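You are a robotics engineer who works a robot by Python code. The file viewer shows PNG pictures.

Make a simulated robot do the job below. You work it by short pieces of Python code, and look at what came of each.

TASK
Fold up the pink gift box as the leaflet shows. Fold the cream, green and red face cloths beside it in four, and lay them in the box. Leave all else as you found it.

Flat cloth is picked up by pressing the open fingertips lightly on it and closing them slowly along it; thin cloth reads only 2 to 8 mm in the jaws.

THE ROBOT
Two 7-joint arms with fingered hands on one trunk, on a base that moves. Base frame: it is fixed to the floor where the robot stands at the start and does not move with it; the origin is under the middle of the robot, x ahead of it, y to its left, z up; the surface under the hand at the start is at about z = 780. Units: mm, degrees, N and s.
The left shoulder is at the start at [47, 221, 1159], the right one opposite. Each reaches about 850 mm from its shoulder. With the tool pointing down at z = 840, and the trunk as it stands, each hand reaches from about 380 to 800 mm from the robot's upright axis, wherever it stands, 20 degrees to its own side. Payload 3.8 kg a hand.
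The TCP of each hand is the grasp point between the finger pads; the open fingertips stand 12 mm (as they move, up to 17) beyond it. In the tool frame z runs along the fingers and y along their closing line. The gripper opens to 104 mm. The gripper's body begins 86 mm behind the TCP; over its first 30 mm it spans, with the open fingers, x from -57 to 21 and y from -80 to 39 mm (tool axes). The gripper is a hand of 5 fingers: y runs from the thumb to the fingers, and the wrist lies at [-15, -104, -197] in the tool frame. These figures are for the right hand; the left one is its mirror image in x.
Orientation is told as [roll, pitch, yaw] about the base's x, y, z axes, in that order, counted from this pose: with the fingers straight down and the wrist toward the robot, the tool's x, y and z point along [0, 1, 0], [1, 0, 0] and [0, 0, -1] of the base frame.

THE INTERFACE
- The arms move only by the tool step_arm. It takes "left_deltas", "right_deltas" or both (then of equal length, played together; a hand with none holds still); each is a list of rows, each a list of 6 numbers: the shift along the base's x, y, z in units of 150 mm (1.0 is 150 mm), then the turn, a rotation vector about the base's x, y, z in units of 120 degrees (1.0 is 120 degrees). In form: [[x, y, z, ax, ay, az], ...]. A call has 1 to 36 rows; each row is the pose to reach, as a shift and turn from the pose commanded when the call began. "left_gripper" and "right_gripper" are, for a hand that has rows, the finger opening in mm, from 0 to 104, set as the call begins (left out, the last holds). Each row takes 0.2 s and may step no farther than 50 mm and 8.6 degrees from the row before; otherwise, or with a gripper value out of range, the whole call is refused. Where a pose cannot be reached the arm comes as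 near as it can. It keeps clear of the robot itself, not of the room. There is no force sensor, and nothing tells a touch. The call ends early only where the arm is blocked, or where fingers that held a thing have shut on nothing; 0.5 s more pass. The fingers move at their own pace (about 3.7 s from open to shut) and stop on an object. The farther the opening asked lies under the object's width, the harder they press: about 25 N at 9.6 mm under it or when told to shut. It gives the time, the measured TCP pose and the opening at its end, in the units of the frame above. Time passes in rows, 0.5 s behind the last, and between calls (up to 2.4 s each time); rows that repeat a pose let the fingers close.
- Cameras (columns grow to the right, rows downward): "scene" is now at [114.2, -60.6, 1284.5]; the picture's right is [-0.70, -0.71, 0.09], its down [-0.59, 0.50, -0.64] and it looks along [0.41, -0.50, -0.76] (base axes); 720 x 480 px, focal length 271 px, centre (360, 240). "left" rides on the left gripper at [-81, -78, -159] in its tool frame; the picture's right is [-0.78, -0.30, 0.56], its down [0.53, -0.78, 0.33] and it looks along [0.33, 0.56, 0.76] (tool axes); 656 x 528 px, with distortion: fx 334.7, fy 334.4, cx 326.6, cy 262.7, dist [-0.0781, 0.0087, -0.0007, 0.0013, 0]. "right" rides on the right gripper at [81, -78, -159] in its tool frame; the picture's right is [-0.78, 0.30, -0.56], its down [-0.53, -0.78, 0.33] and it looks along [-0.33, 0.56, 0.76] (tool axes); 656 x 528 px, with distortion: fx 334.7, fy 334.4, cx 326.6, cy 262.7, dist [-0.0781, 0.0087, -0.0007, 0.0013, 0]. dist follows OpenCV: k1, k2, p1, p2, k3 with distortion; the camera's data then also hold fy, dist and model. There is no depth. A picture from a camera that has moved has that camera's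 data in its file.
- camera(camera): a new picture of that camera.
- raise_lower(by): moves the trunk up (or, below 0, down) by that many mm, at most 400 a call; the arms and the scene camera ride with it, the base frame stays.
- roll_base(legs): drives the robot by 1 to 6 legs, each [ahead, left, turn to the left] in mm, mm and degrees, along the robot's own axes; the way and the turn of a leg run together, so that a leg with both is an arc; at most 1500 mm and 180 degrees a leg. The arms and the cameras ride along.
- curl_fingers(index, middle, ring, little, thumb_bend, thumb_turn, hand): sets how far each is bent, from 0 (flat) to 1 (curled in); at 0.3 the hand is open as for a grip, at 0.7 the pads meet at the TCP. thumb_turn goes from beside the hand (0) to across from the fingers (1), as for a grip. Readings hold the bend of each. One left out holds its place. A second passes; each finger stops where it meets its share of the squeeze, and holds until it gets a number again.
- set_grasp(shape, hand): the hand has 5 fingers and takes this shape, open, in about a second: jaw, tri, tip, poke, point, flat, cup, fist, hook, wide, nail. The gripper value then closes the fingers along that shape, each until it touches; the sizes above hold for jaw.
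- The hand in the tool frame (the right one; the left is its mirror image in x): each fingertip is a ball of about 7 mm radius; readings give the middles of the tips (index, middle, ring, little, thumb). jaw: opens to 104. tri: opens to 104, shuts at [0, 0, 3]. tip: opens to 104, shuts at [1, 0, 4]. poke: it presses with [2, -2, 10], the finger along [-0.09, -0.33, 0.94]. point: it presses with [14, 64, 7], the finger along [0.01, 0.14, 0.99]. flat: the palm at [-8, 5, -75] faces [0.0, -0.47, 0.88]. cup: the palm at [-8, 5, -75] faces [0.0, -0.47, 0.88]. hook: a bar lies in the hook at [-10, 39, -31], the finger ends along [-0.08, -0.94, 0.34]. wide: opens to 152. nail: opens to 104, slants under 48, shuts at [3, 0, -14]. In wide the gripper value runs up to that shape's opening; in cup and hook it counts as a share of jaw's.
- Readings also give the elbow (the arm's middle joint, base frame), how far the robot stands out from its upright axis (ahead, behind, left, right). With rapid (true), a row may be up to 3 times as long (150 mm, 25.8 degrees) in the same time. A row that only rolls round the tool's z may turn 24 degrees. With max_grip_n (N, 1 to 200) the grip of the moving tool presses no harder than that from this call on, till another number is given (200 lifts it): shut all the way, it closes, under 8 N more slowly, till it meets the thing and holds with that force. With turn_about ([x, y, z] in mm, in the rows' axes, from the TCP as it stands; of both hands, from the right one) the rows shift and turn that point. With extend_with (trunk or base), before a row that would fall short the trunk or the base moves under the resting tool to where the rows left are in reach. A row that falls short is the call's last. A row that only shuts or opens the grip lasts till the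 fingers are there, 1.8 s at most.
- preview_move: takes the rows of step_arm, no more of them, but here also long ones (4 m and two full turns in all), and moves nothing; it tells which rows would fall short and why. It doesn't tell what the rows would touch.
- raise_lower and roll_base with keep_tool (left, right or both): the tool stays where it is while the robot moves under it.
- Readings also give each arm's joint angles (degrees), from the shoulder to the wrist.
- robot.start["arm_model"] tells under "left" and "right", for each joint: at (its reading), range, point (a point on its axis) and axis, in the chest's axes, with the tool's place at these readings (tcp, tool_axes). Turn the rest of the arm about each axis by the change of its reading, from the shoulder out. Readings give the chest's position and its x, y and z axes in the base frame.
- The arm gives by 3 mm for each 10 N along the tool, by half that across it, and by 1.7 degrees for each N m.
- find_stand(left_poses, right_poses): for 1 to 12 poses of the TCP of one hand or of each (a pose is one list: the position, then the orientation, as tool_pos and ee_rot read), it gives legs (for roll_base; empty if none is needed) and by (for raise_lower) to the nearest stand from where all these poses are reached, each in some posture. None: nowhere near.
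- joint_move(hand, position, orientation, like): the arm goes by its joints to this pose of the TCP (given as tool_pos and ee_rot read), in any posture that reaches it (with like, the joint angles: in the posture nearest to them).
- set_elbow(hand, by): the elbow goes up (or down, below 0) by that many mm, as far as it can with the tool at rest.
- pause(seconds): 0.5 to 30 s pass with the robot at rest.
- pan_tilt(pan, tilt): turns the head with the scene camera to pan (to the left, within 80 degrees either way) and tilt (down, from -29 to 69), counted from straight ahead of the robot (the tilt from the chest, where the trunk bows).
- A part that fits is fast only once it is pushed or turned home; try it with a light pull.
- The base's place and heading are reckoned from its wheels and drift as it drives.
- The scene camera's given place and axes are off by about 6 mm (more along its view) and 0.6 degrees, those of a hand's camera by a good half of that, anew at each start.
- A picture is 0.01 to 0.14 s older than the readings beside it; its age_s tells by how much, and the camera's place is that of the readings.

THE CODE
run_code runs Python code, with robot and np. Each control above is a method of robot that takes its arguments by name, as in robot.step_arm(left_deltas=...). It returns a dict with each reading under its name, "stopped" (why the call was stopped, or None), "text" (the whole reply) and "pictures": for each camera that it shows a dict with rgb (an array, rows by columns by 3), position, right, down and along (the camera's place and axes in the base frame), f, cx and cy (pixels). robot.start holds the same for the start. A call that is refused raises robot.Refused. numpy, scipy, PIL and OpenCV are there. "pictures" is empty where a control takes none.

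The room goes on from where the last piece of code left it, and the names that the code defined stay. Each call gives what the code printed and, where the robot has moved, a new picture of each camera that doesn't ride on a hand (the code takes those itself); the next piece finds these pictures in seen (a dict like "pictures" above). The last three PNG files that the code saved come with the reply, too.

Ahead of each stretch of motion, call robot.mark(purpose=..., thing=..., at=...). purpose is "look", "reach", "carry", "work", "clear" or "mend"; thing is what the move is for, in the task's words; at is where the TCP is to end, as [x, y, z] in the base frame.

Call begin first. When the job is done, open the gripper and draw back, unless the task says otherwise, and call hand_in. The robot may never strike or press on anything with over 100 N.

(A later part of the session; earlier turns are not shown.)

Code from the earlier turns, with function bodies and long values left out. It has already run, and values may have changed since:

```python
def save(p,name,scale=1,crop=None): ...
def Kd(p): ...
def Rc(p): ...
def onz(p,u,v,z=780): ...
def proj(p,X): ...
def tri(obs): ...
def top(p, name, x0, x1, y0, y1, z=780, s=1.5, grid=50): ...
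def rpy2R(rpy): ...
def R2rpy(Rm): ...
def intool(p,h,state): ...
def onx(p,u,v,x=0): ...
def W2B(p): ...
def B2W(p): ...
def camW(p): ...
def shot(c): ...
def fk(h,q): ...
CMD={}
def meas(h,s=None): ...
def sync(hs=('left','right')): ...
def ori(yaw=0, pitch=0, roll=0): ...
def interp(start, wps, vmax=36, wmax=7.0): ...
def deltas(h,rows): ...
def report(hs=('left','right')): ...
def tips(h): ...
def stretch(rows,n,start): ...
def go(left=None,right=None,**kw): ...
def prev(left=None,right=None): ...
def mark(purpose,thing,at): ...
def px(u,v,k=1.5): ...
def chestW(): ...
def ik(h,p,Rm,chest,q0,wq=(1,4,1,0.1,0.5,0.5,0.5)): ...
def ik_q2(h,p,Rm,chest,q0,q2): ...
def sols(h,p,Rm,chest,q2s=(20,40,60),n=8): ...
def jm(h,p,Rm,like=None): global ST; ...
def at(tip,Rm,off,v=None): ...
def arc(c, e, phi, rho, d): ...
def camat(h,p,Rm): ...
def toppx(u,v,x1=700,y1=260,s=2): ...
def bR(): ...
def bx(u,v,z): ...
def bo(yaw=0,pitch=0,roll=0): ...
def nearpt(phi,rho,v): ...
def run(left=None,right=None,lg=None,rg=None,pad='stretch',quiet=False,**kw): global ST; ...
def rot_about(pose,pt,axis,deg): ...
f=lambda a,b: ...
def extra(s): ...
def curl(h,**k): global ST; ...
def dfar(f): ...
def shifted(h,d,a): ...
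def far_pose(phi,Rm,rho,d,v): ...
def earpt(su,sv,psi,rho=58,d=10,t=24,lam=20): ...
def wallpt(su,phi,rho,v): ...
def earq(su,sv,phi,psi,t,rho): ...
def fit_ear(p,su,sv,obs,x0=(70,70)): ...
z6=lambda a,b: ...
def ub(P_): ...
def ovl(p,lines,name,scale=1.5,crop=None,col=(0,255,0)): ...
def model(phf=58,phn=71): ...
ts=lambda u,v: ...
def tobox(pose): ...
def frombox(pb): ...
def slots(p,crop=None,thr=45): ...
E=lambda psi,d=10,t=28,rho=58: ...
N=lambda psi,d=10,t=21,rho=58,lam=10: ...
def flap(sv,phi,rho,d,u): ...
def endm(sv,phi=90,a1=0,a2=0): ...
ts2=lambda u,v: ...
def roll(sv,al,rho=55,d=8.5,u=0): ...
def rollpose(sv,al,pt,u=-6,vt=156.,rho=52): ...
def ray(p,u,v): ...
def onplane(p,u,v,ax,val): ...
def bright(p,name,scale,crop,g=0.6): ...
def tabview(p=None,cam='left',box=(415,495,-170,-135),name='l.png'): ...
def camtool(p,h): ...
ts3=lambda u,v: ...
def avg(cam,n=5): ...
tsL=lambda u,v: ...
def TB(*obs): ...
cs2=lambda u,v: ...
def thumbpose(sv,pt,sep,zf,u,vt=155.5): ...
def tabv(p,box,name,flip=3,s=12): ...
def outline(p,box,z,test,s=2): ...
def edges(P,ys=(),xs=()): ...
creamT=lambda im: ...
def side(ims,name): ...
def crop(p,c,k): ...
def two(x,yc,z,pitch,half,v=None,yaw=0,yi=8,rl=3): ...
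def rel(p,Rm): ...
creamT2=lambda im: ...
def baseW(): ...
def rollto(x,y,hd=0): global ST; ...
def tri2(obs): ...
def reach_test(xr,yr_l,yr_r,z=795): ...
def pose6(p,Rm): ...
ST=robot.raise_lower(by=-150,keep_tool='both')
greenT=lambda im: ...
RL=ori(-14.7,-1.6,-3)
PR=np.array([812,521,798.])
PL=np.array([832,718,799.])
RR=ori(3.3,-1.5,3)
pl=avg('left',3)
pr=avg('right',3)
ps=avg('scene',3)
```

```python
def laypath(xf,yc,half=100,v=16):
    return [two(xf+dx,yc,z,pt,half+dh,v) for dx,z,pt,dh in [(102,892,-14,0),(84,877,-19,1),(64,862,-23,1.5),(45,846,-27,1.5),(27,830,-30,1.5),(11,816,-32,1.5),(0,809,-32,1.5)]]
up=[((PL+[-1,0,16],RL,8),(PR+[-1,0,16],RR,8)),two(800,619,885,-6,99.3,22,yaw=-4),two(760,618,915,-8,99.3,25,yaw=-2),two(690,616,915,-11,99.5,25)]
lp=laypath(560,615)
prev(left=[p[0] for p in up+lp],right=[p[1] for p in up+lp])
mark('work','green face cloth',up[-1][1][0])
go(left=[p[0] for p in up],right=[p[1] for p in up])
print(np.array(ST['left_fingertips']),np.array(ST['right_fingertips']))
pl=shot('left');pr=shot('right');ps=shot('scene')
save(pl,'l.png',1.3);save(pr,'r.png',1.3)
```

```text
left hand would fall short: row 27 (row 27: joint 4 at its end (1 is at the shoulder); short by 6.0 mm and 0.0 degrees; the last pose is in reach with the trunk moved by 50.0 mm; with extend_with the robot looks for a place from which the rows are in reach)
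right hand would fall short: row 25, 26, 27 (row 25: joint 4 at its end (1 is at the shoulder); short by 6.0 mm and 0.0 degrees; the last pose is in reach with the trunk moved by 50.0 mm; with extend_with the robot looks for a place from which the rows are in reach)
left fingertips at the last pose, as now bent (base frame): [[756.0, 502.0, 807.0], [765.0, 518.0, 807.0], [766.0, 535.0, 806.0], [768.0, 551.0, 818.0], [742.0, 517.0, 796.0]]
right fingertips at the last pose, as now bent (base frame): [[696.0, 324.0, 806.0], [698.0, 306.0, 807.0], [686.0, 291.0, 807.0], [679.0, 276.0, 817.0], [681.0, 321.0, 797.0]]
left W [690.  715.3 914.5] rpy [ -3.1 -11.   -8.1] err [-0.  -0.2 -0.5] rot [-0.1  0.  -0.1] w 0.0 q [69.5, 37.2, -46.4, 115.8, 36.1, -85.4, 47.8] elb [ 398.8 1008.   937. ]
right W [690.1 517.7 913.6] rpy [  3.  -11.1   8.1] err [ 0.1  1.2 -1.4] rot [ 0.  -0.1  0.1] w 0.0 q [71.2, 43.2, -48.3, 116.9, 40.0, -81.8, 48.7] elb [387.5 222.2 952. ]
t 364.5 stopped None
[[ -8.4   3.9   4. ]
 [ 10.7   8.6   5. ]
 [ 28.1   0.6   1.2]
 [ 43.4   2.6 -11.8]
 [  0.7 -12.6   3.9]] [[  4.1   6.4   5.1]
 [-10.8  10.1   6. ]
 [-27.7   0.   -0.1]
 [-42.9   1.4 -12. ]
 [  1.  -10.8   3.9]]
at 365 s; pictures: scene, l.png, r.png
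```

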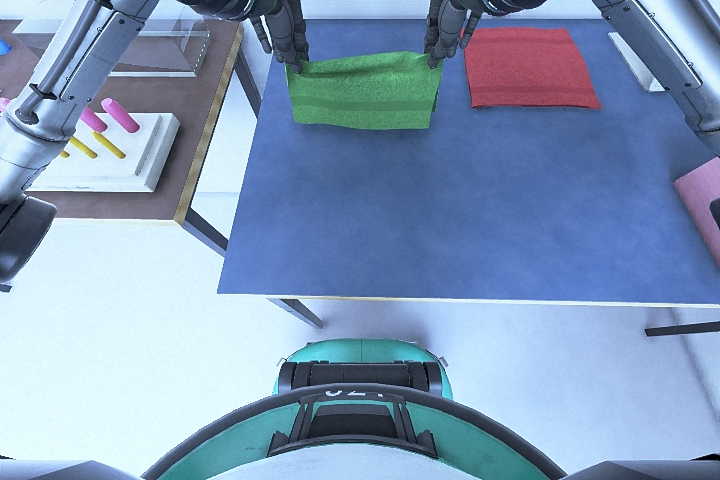

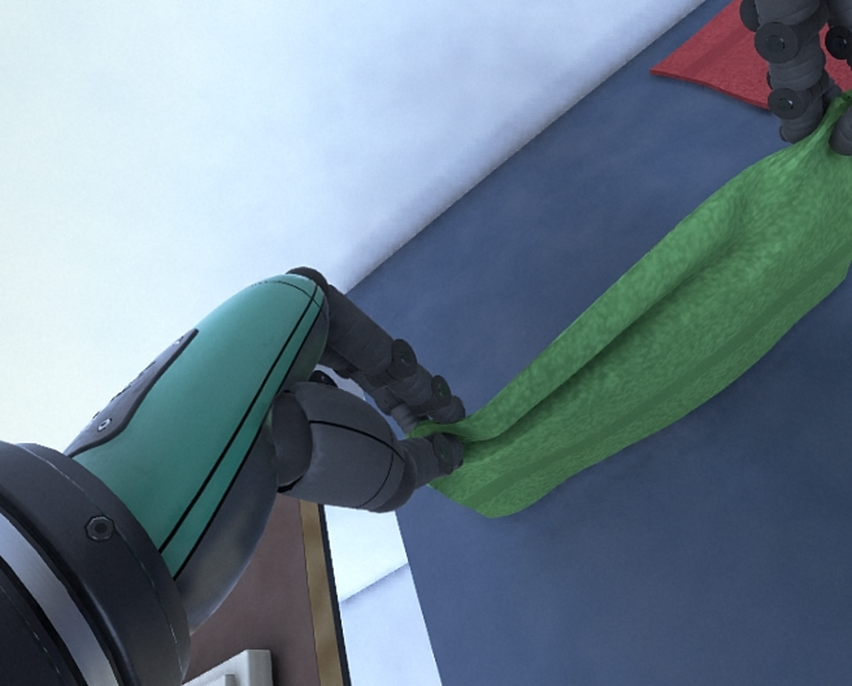

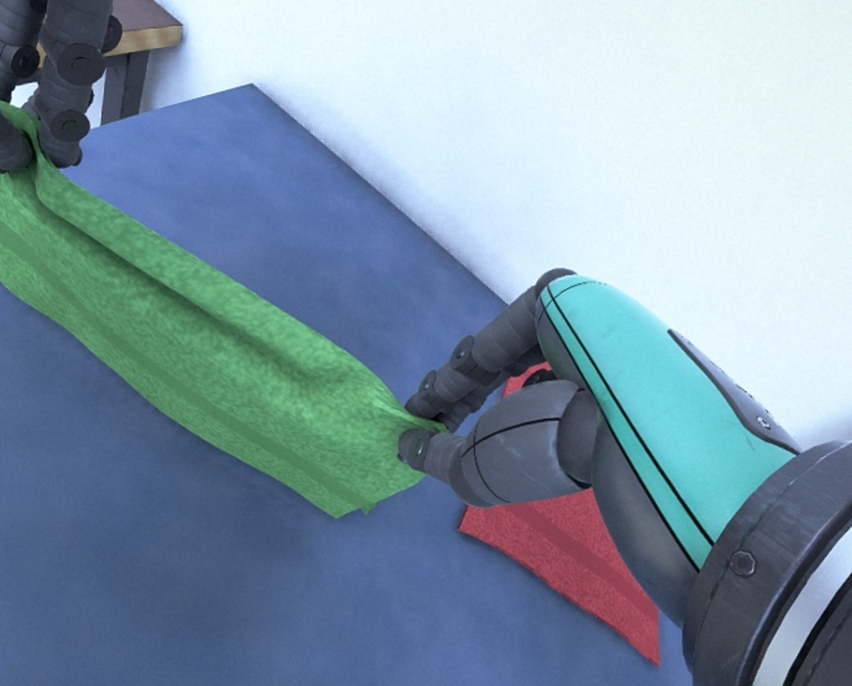

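```python
def laypath(xf,yc,half=100,v=16,pe=-32,p0=-12):
    return [two(xf+dx,yc,z,p0+(pe-p0)*f,half+dh,v) for dx,z,f,dh in [(104,896,.1,0),(85,879,.35,1),(64,862,.55,1.5),(45,846,.75,1.5),(27,830,.9,1.5),(11,816,1,1.5),(0,808,1,1.5)]]
for xf,pe in ((570,-20),(570,-15),(575,-22)):
    lp=laypath(xf,615,99.5,pe=pe)
    ex=[two(xf-10,615,816,pe,101),two(xf-14,615,835,pe+3,101),two(xf-5,615,880,pe+5,125)]
    print(xf,pe);prev(left=[p[0] for p in lp+ex],right=[p[1] for p in lp+ex])
print([j['range'] for j in robot.start['arm_model']['right']['joints']] if 'joints' in robot.start['arm_model']['right'] else robot.start['arm_model']['right'].keys())
```

```text
570 -20
left hand would fall short: row 15, 16 (row 15: joint 4 at its end (1 is at the shoulder); short by 19.0 mm and 3.0 degrees; the last pose is in reach with the trunk moved by 50.0 mm; with extend_with the robot looks for a place from which the rows are in reach)
right hand would fall short: row 14, 15, 16 (row 14: joint 4 at its end (1 is at the shoulder); short by 9.0 mm and 0.0 degrees; the last pose is in reach with the trunk moved by 50.0 mm; with extend_with the robot looks for a place from which the rows are in reach)
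left fingertips at the last pose, as now bent (base frame): [[764.0, 522.0, 877.0], [777.0, 537.0, 876.0], [777.0, 556.0, 877.0], [783.0, 571.0, 889.0], [755.0, 536.0, 872.0]]
right fingertips at the last pose, as now bent (base frame): [[696.0, 297.0, 876.0], [696.0, 282.0, 875.0], [683.0, 267.0, 877.0], [680.0, 252.0, 889.0], [679.0, 297.0, 872.0]]
570 -15
right hand would fall short: row 15, 16 (row 15: joint 4 at its end (1 is at the shoulder); short by 11.0 mm and 1.0 degrees; another posture of the arm reaches the last pose; with extend_with the robot looks for a place from which the rows are in reach)
left fingertips at the last pose, as now bent (base frame): [[764.0, 522.0, 876.0], [777.0, 537.0, 875.0], [777.0, 556.0, 877.0], [784.0, 570.0, 889.0], [754.0, 536.0, 873.0]]
right fingertips at the last pose, as now bent (base frame): [[696.0, 298.0, 875.0], [696.0, 282.0, 874.0], [683.0, 267.0, 877.0], [681.0, 252.0, 889.0], [679.0, 297.0, 873.0]]
575 -22
left hand would fall short: row 15, 16 (row 15: joint 4 at its end (1 is at the shoulder); short by 11.0 mm and 1.0 degrees; the last pose is in reach with the trunk moved by 50.0 mm; with extend_with the robot looks for a place from which the rows are in reach)
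right hand would fall short: row 14, 15, 16 (row 14: joint 4 at its end (1 is at the shoulder); short by 7.0 mm and 0.0 degrees; the last pose is in reach with the trunk moved by 50.0 mm; with extend_with the robot looks for a place from which the rows are in reach)
left fingertips at the last pose, as now bent (base frame): [[769.0, 521.0, 877.0], [782.0, 536.0, 876.0], [782.0, 555.0, 877.0], [787.0, 570.0, 889.0], [760.0, 534.0, 872.0]]
right fingertips at the last pose, as now bent (base frame): [[701.0, 296.0, 876.0], [701.0, 281.0, 875.0], [688.0, 265.0, 877.0], [684.0, 250.0, 889.0], [684.0, 296.0, 872.0]]
dict_keys(['at', 'range', 'point', 'axis', 'slides', 'tcp', 'tool_axes'])
at 368 s; pictures: scene
```

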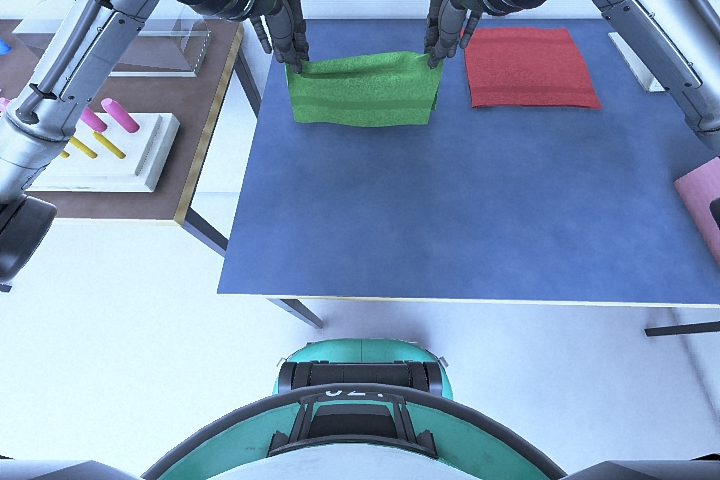

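```python
lp=laypath(572,615,99.5,pe=-17,p0=-11)
ex=[two(570,615,814,-17,101),two(568,615,832,-15,101),two(600,615,885,-10,125)]
prev(left=[p[0] for p in lp+ex],right=[p[1] for p in lp+ex])
mark('work','green face cloth',lp[-1][1][0])
go(left=[p[0] for p in lp],right=[p[1] for p in lp])
pl=shot('left');pr=shot('right');ps=shot('scene')
save(pl,'l.png',1.3);save(pr,'r.png',1.3)
```

```text
every row is in reach
left fingertips at the last pose, as now bent (base frame): [[797.0, 512.0, 881.0], [810.0, 526.0, 880.0], [810.0, 546.0, 882.0], [817.0, 560.0, 894.0], [787.0, 525.0, 878.0]]
right fingertips at the last pose, as now bent (base frame): [[729.0, 287.0, 880.0], [729.0, 272.0, 879.0], [716.0, 256.0, 882.0], [714.0, 241.0, 894.0], [712.0, 287.0, 878.0]]
left W [571.9 715.  808.3] rpy [ -3.1 -17.   -7.9] err [-0.1 -1.   0.3] rot [-0.1  0.   0.1] w 0.0 q [45.6, 51.6, -54.5, 140.6, 10.0, -77.7, 64.9] elb [ 303.6 1062.9  897.9]
right W [572.  516.2 807.4] rpy [  3.4 -17.    8.2] err [-0.   2.2 -0.6] rot [0.4 0.1 0.3] w 0.0 q [46.9, 59.6, -55.0, 142.0, 13.0, -72.0, 67.7] elb [291.  166.9 926.1]
t 371.7 stopped None
at 372 s; pictures: scene, l.png, r.png
```

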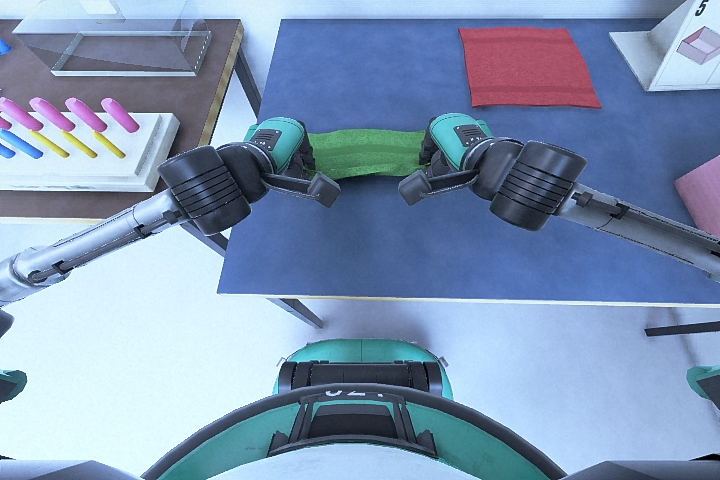

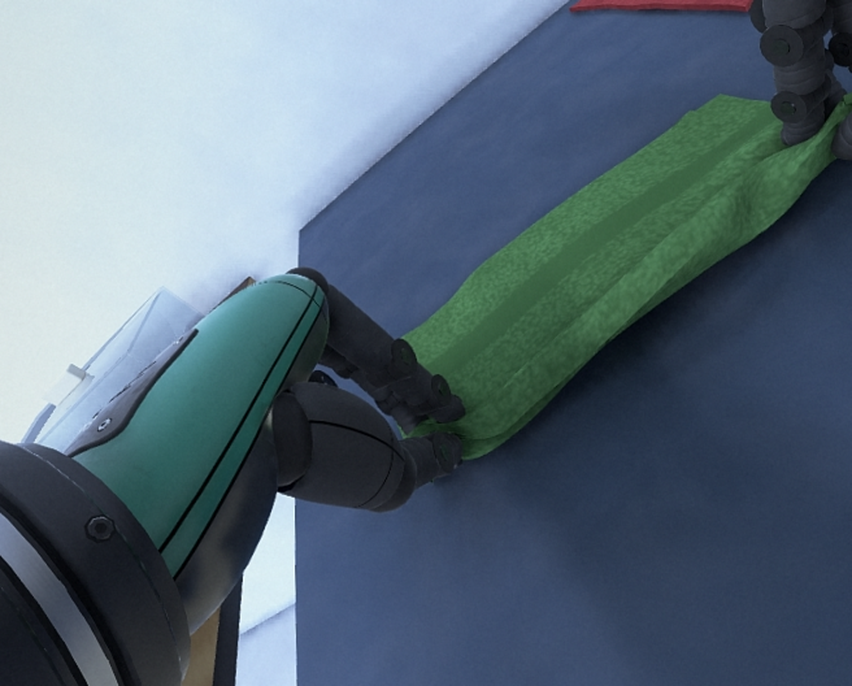

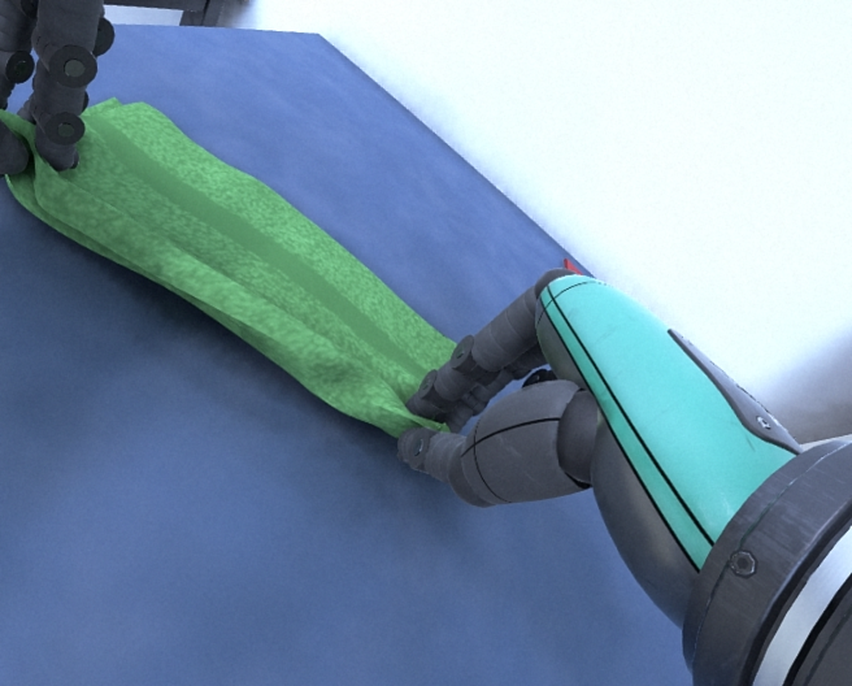

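```python
pL,RLa=CMD['left'];pR,RRa=CMD['right']
def rel2(p,Rm): return [(p+[0,0,2],Rm),(p+[0,0,4],Rm),(p+[-1,0,6],Rm),(p+[-2,0,9],Rm),(p+[-3,0,14],Rm),(p+[-3,0,26],Rm)]
mark('clear','green face cloth',[600,535,870])
go(left=rel2(pL,RLa)+[(pL+[3,8,48],ori(-10,-13,-3)),([610,770,885],ori(-18,-10,-3),25)],right=rel2(pR,RRa)+[(pR+[4,0,48],ori(13,-12,3)),([600,535,870],ori(34,-6,1),25)],lg=60,rg=70,pad='hold')
pl=avg('left',3);pr=avg('right',3);ps=avg('scene',3)
side([top(p,None,490,750,450,780,z=788,s=1.55) for p in (ps,pl,pr)],'t.png');save(pl,'l.png',1.3);save(pr,'r.png',1.3)
for n,p in (('s',ps),('l',pl),('r',pr)):
    P=outline(p,(490,750,450,780),788,greenT);print(n);edges(P,ys=(505,560,615,670,725),xs=(560,590,620,650))
```

```text
left W [610.2 769.9 884. ] rpy [ -3.1  -9.9 -17.9] err [ 0.2 -0.1 -1. ] rot [-0.1  0.1  0.1] w 60.6 q [56.4, 60.5, -39.1, 133.1, 49.4, -72.0, 43.0] elb [ 309.8 1093.1  956.1]
right W [600.1 535.6 868.8] rpy [ 1.3 -6.  34. ] err [ 0.1  0.6 -1.2] rot [0.2 0.2 0. ] w 69.2 q [65.1, 54.5, -49.3, 128.4, 56.8, -70.4, 30.5] elb [343.4 181.9 955.8]
t 374.8 stopped None
s
 Y 505 X 547.0 661.0 mid 604.0 len 114.0
 Y 560 X 545.5 665.5 mid 605.5 len 120.0
 Y 615 X 549.0 670.5 mid 609.75 len 121.5
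 Y 670 X 546.5 668.0 mid 607.25 len 121.5
 Y 725 X 543.0 664.0 mid 603.5 len 121.0
 X 560 Y 497.0 743.5 mid 620.25 len 246.5
 X 590 Y 497.5 741.5 mid 619.5 len 244.0
 X 620 Y 498.5 743.5 mid 621.0 len 245.0
 X 650 Y 499.0 746.5 mid 622.75 len 247.5
l
 Y 505 X 599.5 669.5 mid 634.5 len 70.0
 Y 560 X 566.5 669.0 mid 617.75 len 102.5
 Y 615 X 547.0 673.5 mid 610.25 len 126.5
 Y 670 X 545.0 670.0 mid 607.5 len 125.0
 Y 725 X 544.5 669.0 mid 606.75 len 124.5
 X 560 Y 570.5 742.0 mid 656.25 len 171.5
 X 590 Y 520.5 742.0 mid 631.25 len 221.5
 X 620 Y 489.0 744.0 mid 616.5 len 255.0
 X 650 Y 489.5 747.5 mid 618.5 len 258.0
r
 Y 505 X 549.0 670.5 mid 609.75 len 121.5
 Y 560 X 548.0 669.5 mid 608.75 len 121.5
 Y 615 X 550.5 675.5 mid 613.0 len 125.0
 Y 670 X 548.5 673.0 mid 610.75 len 124.5
 Y 725 X 547.5 670.5 mid 609.0 len 123.0
 X 560 Y 492.5 751.0 mid 621.75 len 258.5
 X 590 Y 492.5 739.0 mid 615.75 len 246.5
 X 620 Y 498.5 741.0 mid 619.75 len 242.5
 X 650 Y 493.5 744.5 mid 619.0 len 251.0
at 375 s; pictures: scene, t.png, l.png, r.png
```

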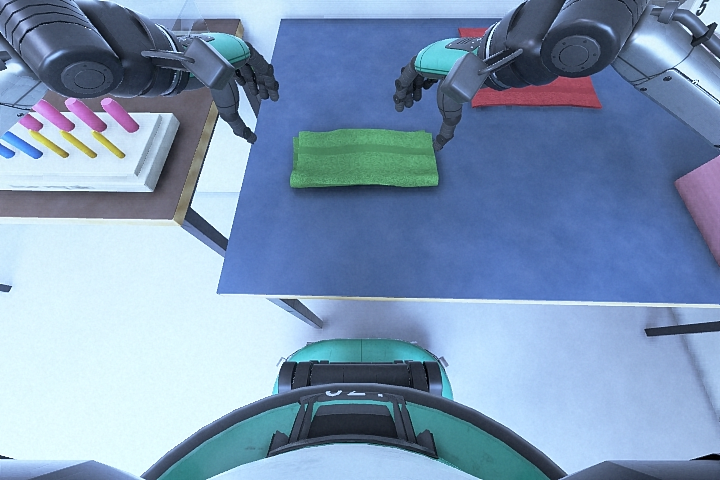

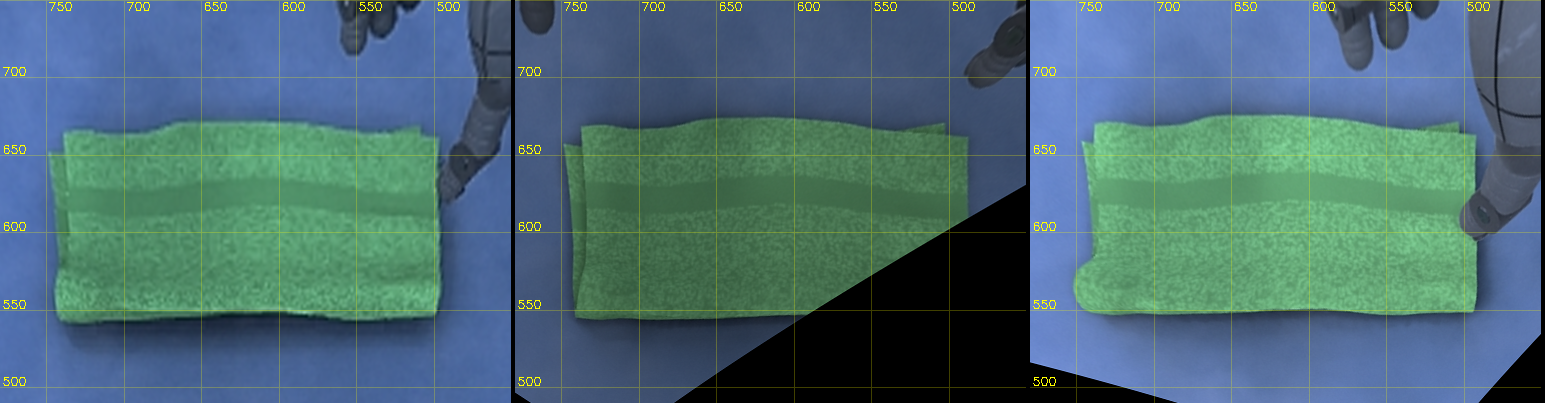

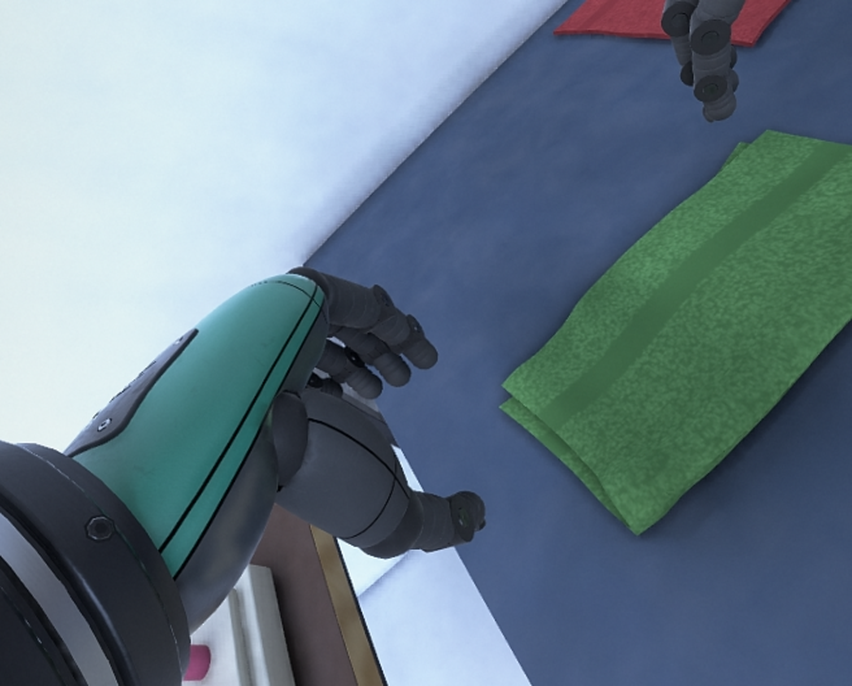

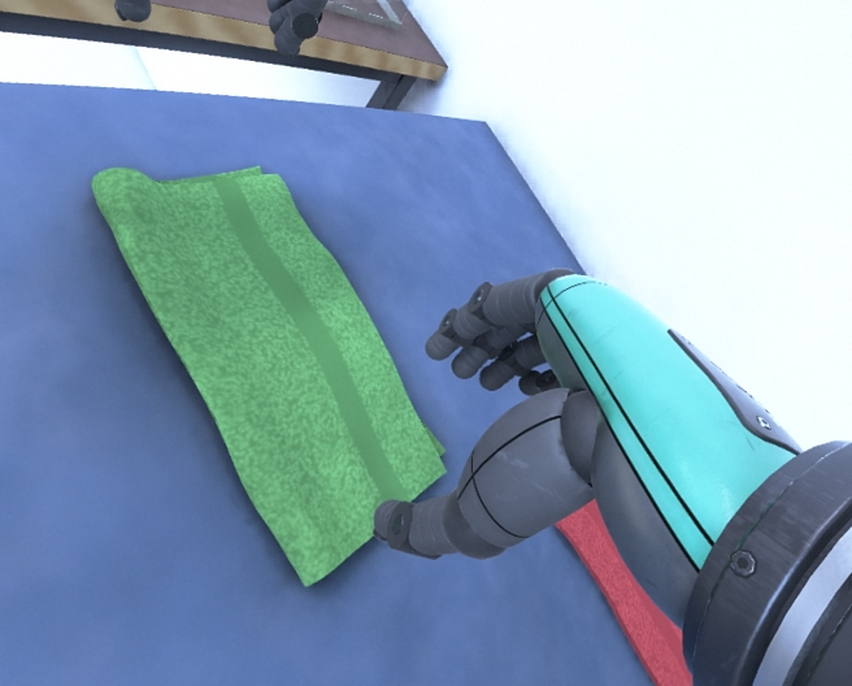

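```python
RR=ori(90,-0.8,0);PR=np.array([601,616.5,797.])
mark('reach','green face cloth',PR)
go(right=[(PR+[0,-6,45],RR),(PR+[0,0,15],RR,16),(PR+[0,0,5],RR,5),(PR,RR,3)])
print(tips('right'))
pl=avg('left',3);pr=avg('right',3);ps=avg('scene',3)
side([top(p,None,490,750,450,780,z=788,s=1.55) for p in (ps,pl,pr)],'t.png')
```

```text
right W [601.5 617.4 796.9] rpy [-0.1 -0.6 89.9] err [ 0.5  0.9 -0.1] rot [-0.2 -0.1 -0.1] w 68.9 q [69.9, 33.7, -58.5, 99.0, 85.1, -72.9, -36.4] elb [406.3 265.  929.1]
t 378.0 stopped None
[[595.1 659.  792.5]
 [612.5 659.4 793. ]
 [628.8 661.  798.2]
 [643.2 660.8 810.7]
 [602.1 574.  793.1]]
at 378 s; pictures: scene, t.png
```

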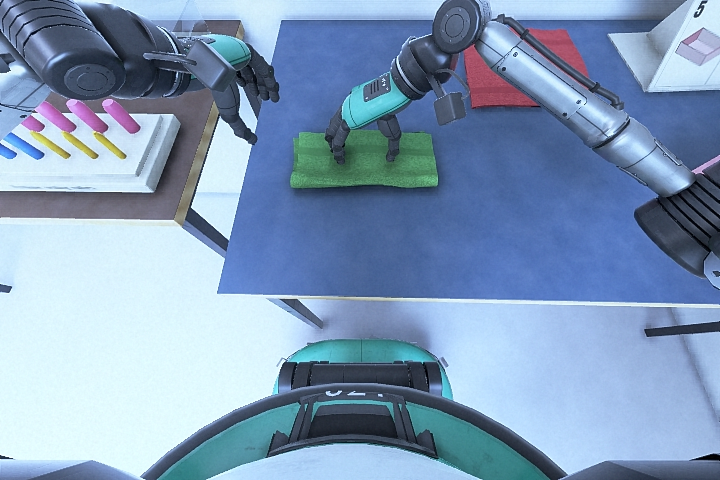

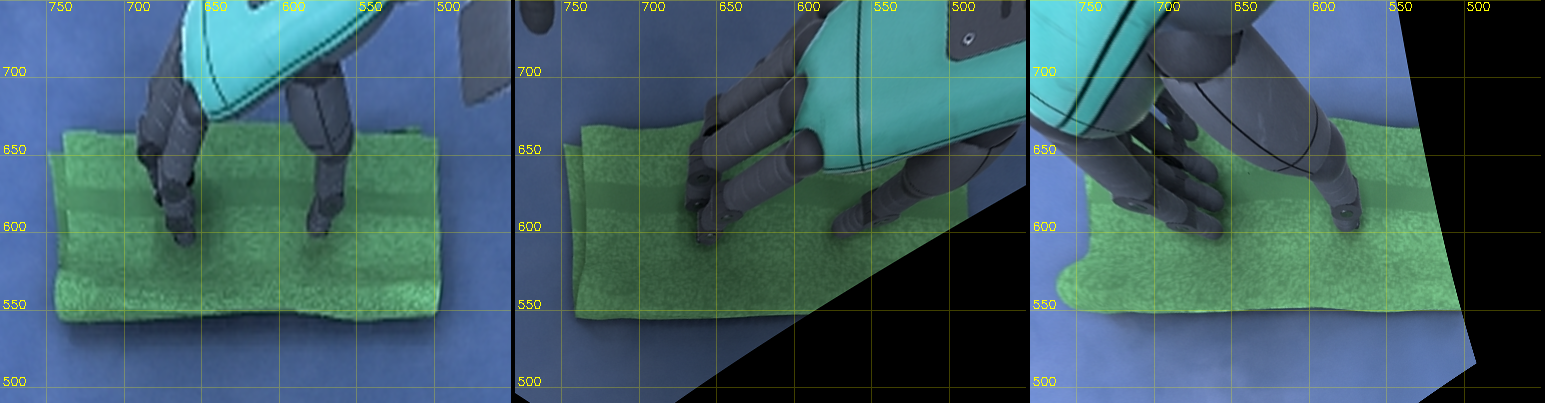

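```python
RR=ori(90,-1.2,0);PR=np.array([601,616.5,794.6])
mark('work','green face cloth',PR)
run(right=[(PR,RR)]*12,rg=0,max_grip_n=15)
print(np.array(ST['right_fingertips']))
pl=avg('left',3);pr=avg('right',3);ps=avg('scene',3)
side([top(p,None,490,750,450,780,z=788,s=1.55) for p in (ps,pl,pr)],'t.png');save(pl,'l.png',2.6,(330,60,656,430));save(pr,'r.png',2.2,(90,130,450,528))
```

```text
right W [601.9 617.3 797.9] rpy [-0.2 -1.2 90. ] err [0.9 0.8 3.3] rot [-0.  -0.2 -0. ] w 9.6 q [69.6, 33.9, -58.2, 99.1, 85.4, -72.5, -36.9] elb [405.6 264.4 927.9]
t 380.9 stopped None
[[  6.3   6.9   4.8]
 [-11.1   6.2   4.5]
 [-27.3   1.4  -0.1]
 [-43.1  42.6 -12.1]
 [ -0.9 -26.6   3.6]]
at 382 s; pictures: scene, t.png, l.png, r.png
```

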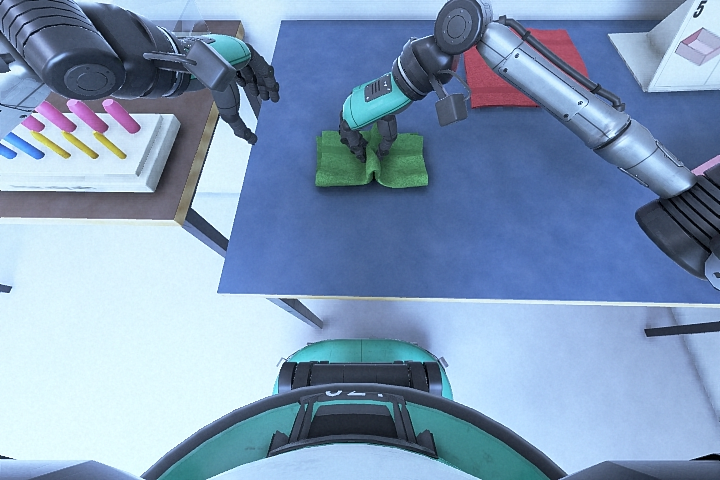

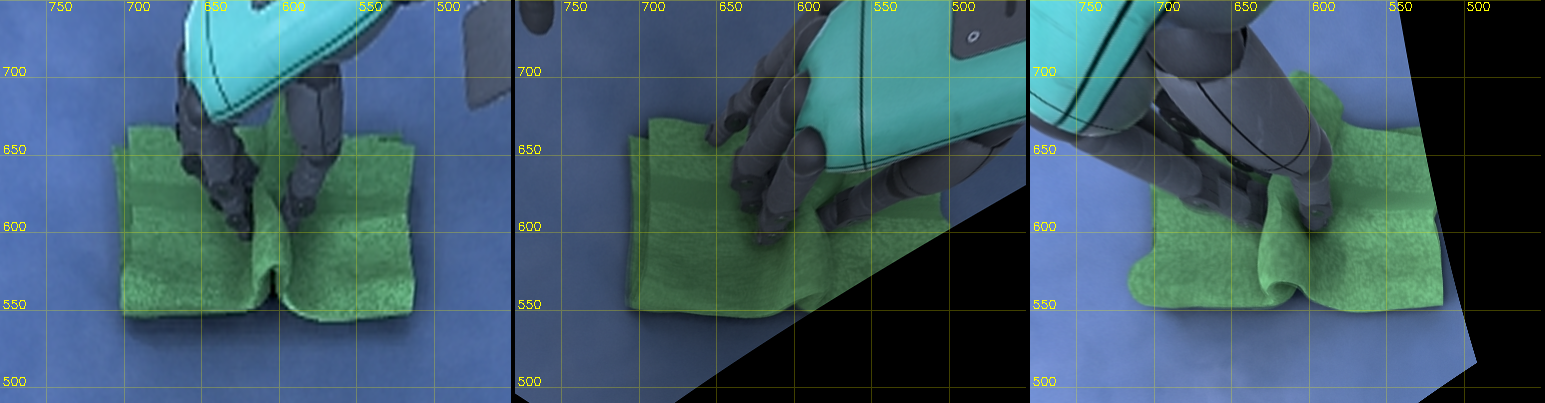

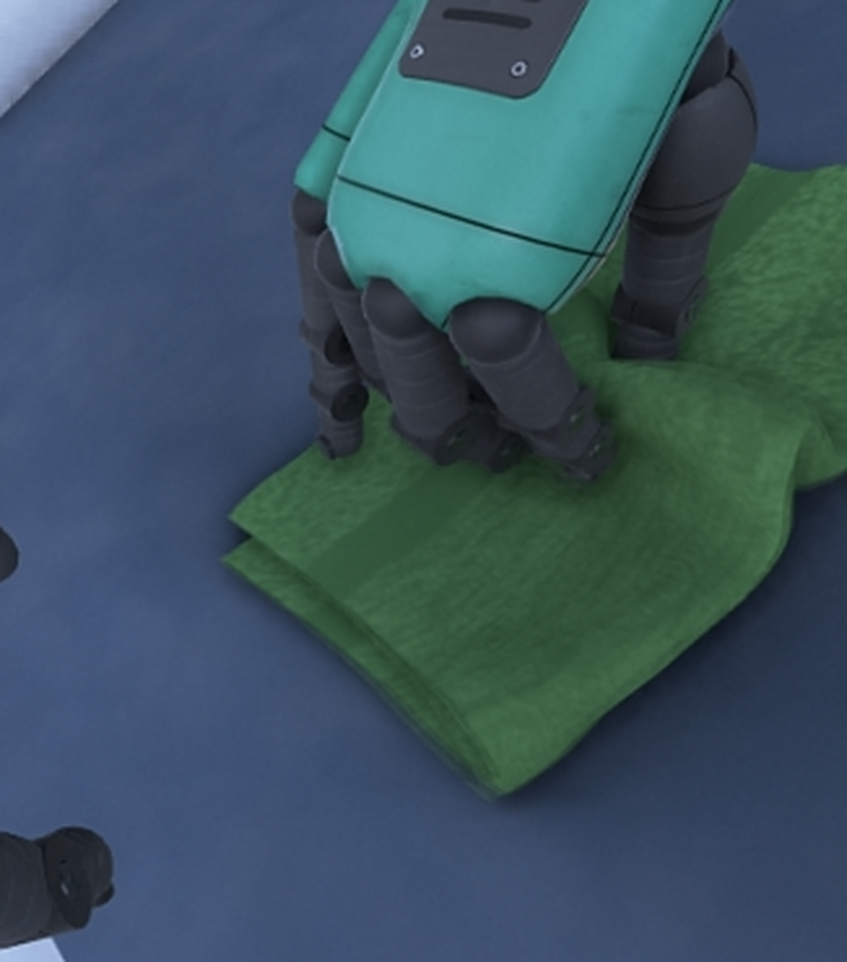

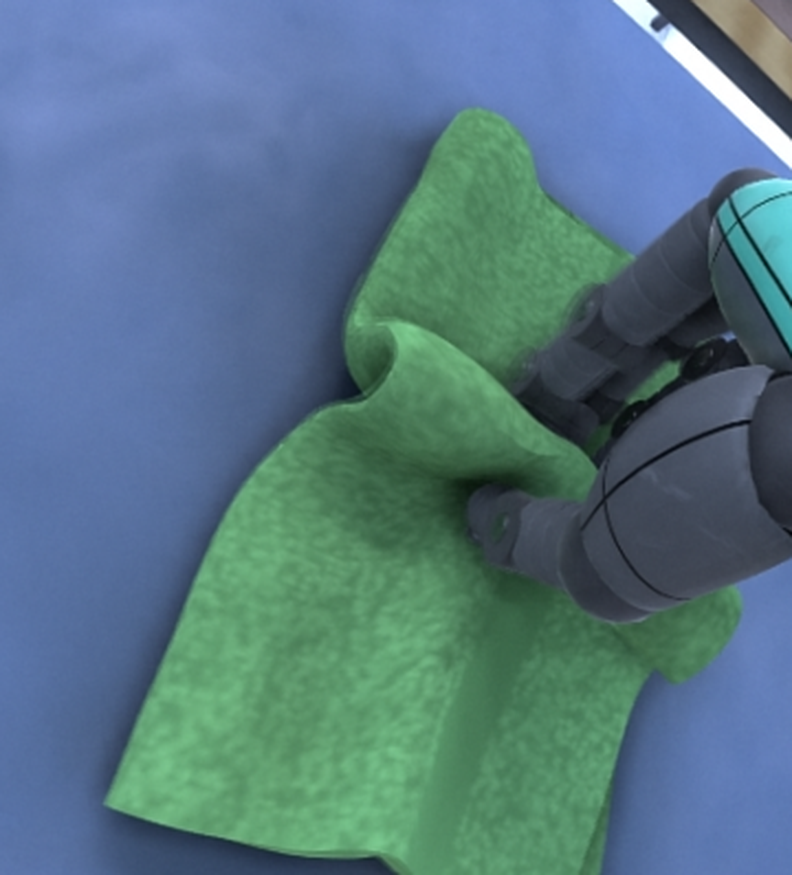

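```python
mark('work','green face cloth',[575,590,975])
go(right=[(PR+[0,0,16],RR,8),(PR+[-3,-2,110],ori(90,-4),19),([575,590,975],ori(90,-12),26)])
print(np.array(ST['right_fingertips']))
pl=shot('left');pr=shot('right');ps=shot('scene')
save(pl,'l.png',1.3);save(pr,'r.png',1.3)
(bx0,by0),h0=baseW()
for bb in ((30,215),(60,250),(105,270)):
    d=np.array([bx0-bb[0],by0-bb[1],0.])
    print(bb);prev(right=[(np.array(p)+d,Rm) for p,Rm in [([460,150,975],ori(92,-20)),([457,58,955],ori(96,-30)),([457,58,897],ori(96,-32)),([457,0,852],ori(96,-30)),([458,-45,822],ori(94,-20)),([458,-55,840],ori(94,-15)),([460,-55,900],ori(90,-10))]])
```

```text
right W [574.8 590.2 973.4] rpy [ -0.1 -12.   89.9] err [-0.2  0.2 -1.6] rot [-0.  -0.1 -0.1] w 1.8 q [77.2, 40.0, -42.6, 107.8, 102.5, -80.4, -29.0] elb [406.7 234.7 973.2]
t 384.4 stopped None
[[  3.    2.5   4.1]
 [-11.    3.    5.5]
 [-26.9   0.4   0. ]
 [-42.6  30.  -12.4]
 [ -1.9 -18.9   2.2]]
(30, 215)
every row is in reach
right fingertips at the last pose, as now bent (base frame): [[617.0, 179.0, 895.0], [629.0, 176.0, 894.0], [644.0, 168.0, 899.0], [666.0, 186.0, 915.0], [613.0, 158.0, 893.0]]
(60, 250)
every row is in reach
right fingertips at the last pose, as now bent (base frame): [[578.0, 155.0, 895.0], [590.0, 152.0, 894.0], [604.0, 143.0, 899.0], [627.0, 161.0, 915.0], [574.0, 134.0, 893.0]]
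(105, 270)
every row is in reach
right fingertips at the last pose, as now bent (base frame): [[529.0, 150.0, 895.0], [541.0, 147.0, 894.0], [555.0, 138.0, 899.0], [578.0, 156.0, 915.0], [525.0, 129.0, 893.0]]
at 386 s; pictures: scene, l.png, r.png
```

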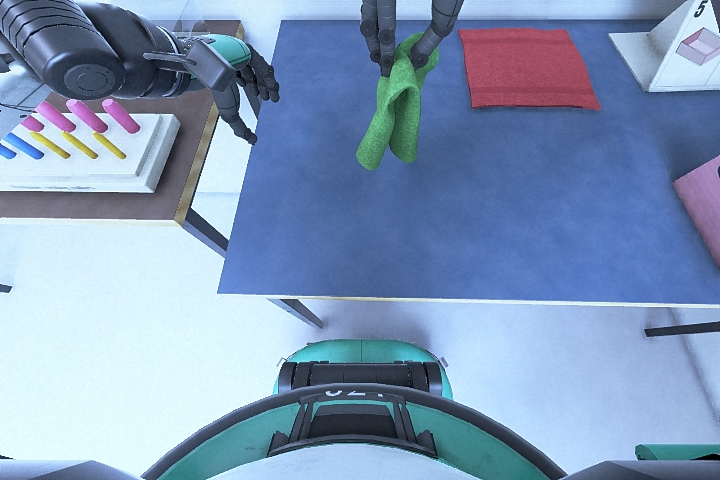

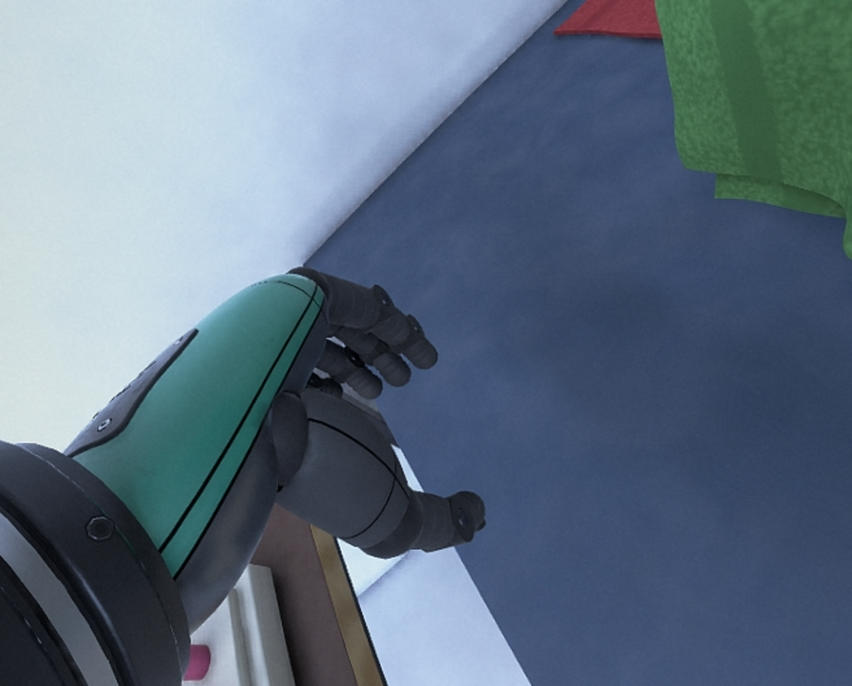

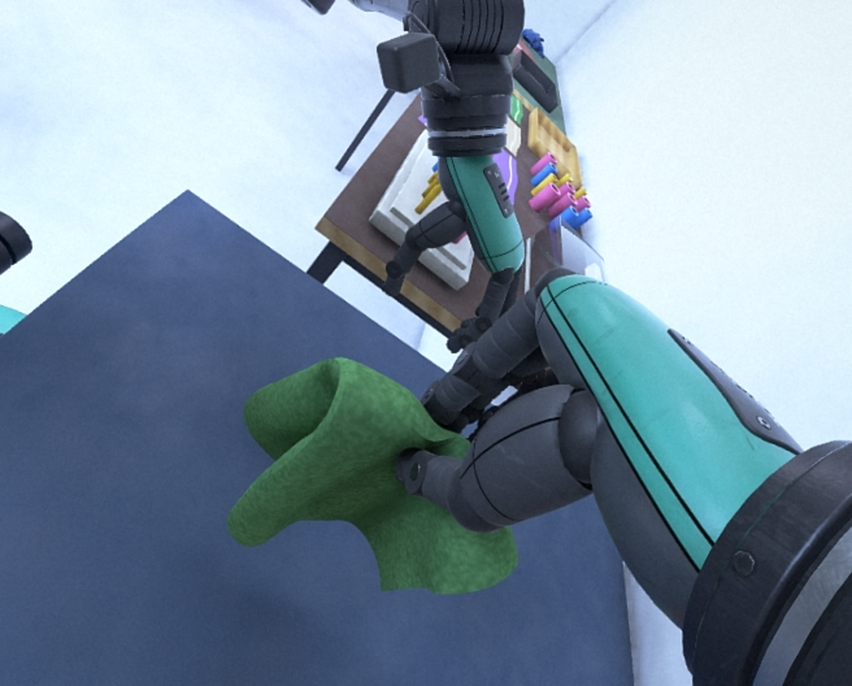

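```python
mark('carry','green face cloth',[525,220,975])
rollto(60,255)
pl=shot('left');pr=shot('right');ps=avg('scene',3)
save(ps,'s.png',1.5);save(pr,'r.png',1.3)
top(ps,'t.png',330,640,-260,160,z=857,s=1.7)
```

```text
None (array([ 58. , 249.6]), -0.1999999999999993)
left W [565.3 389.1 883.9] rpy [ -3.2  -9.9 -18.2] err [0. 0. 0.] rot [0. 0. 0.] w 60.6 q [56.2, 60.5, -39.3, 133.0, 49.2, -71.8, 43.0] elb [265.8 713.2 957.2]
right W [529.3 209.8 973. ] rpy [ -0.1 -11.9  89.7] err [0. 0. 0.] rot [0. 0. 0.] w 0.8 q [77.3, 39.9, -42.7, 107.6, 102.5, -80.5, -29.0] elb [ 358.4 -145.5  973.2]
t 388.8 stopped None
at 390 s; pictures: scene, s.png, r.png, t.png
```

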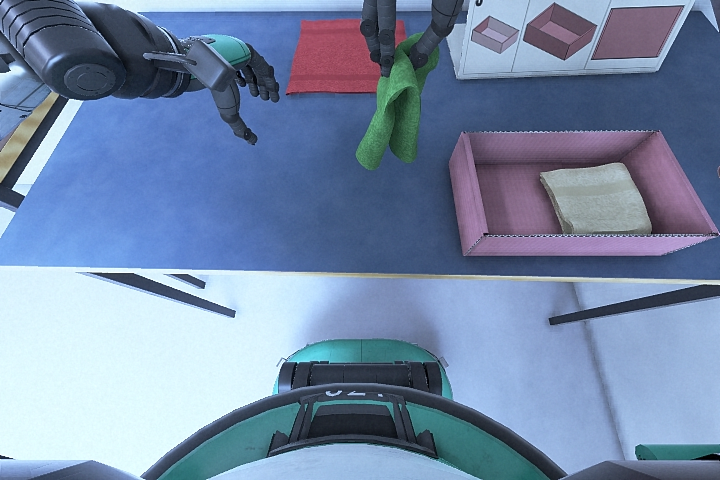

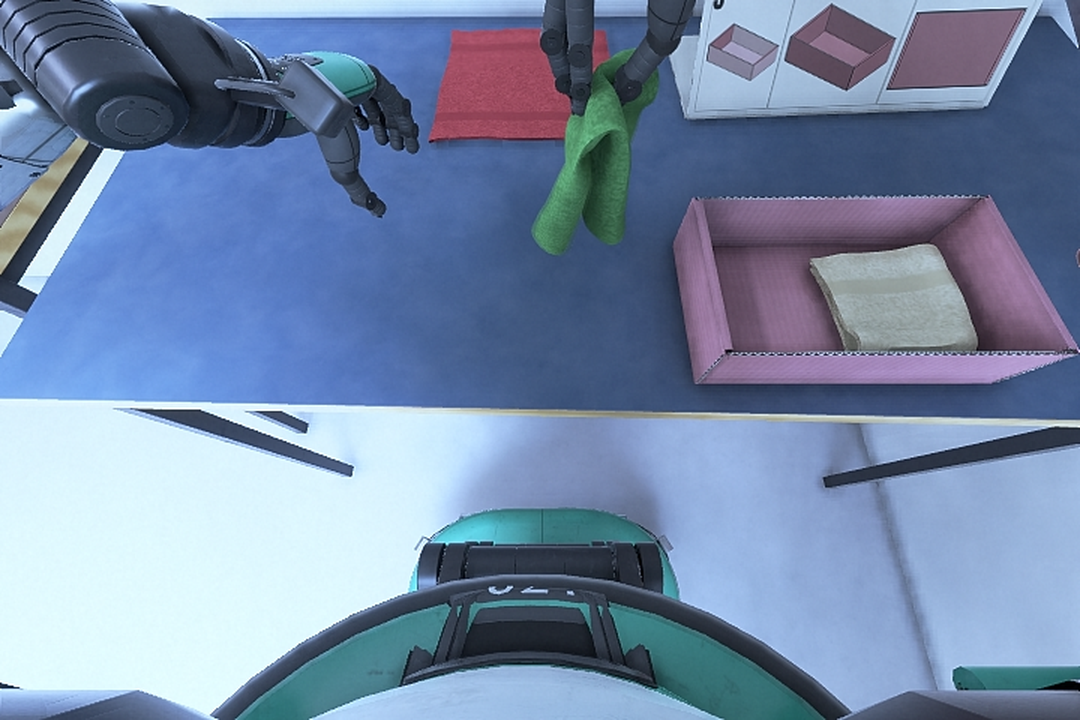

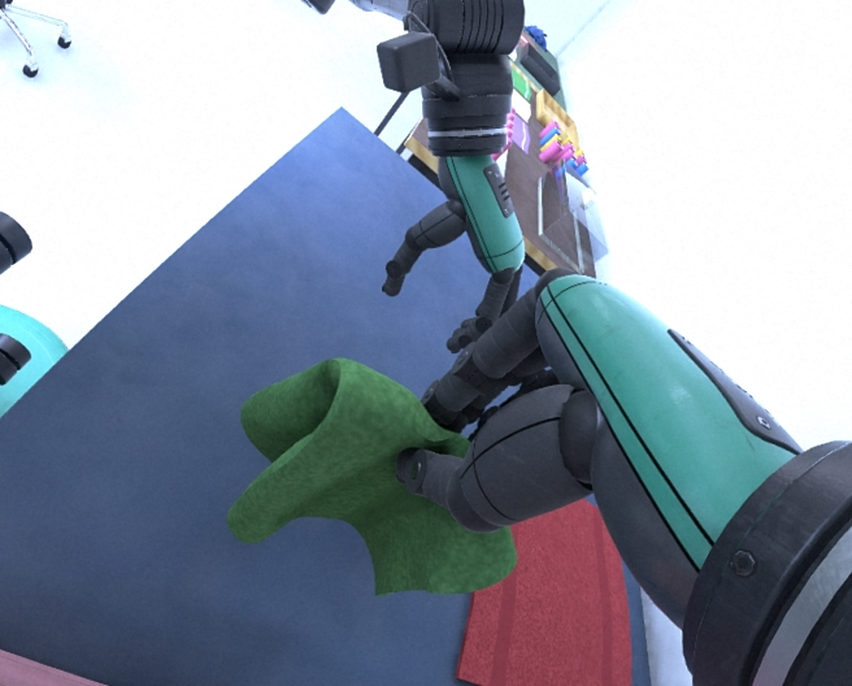

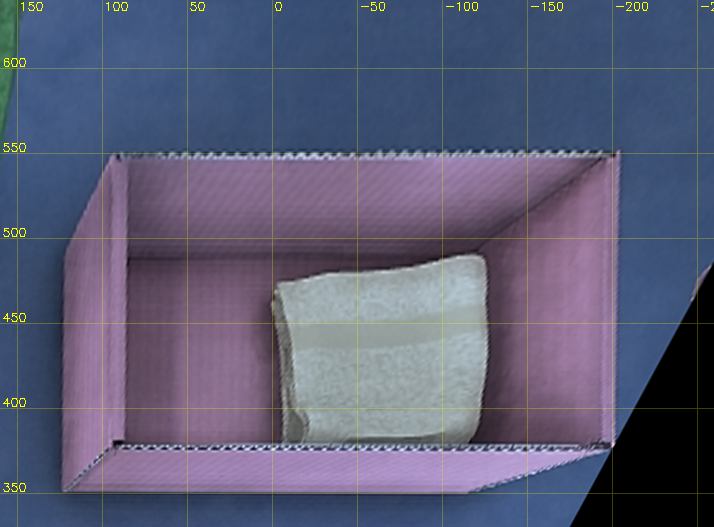

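```python
mark('carry','green face cloth',[454,-38,825])
go(right=[([470,165,950],ori(93,-20),30),([454,112,925],ori(95,-27),22),([454,72,902],ori(96,-30),16),([454,50,882],ori(96,-30),15),([454,30,869],ori(96,-30),12)])
pl=shot('left');pr=shot('right');ps=avg('scene',3)
save(ps,'s.png',3,(420,60,720,290));save(pr,'r.png',1.3)
```

```text
right W [453.1  31.  869.9] rpy [ -0.2 -30.1  96.2] err [-0.9  1.   0.9] rot [ 0.1 -0.2  0.1] w 0.5 q [18.0, 73.7, -6.5, 111.3, 139.3, -76.6, -80.5] elb [ 172.2 -252.4  977. ]
t 393.5 stopped None
at 394 s; pictures: scene, s.png, r.png
```

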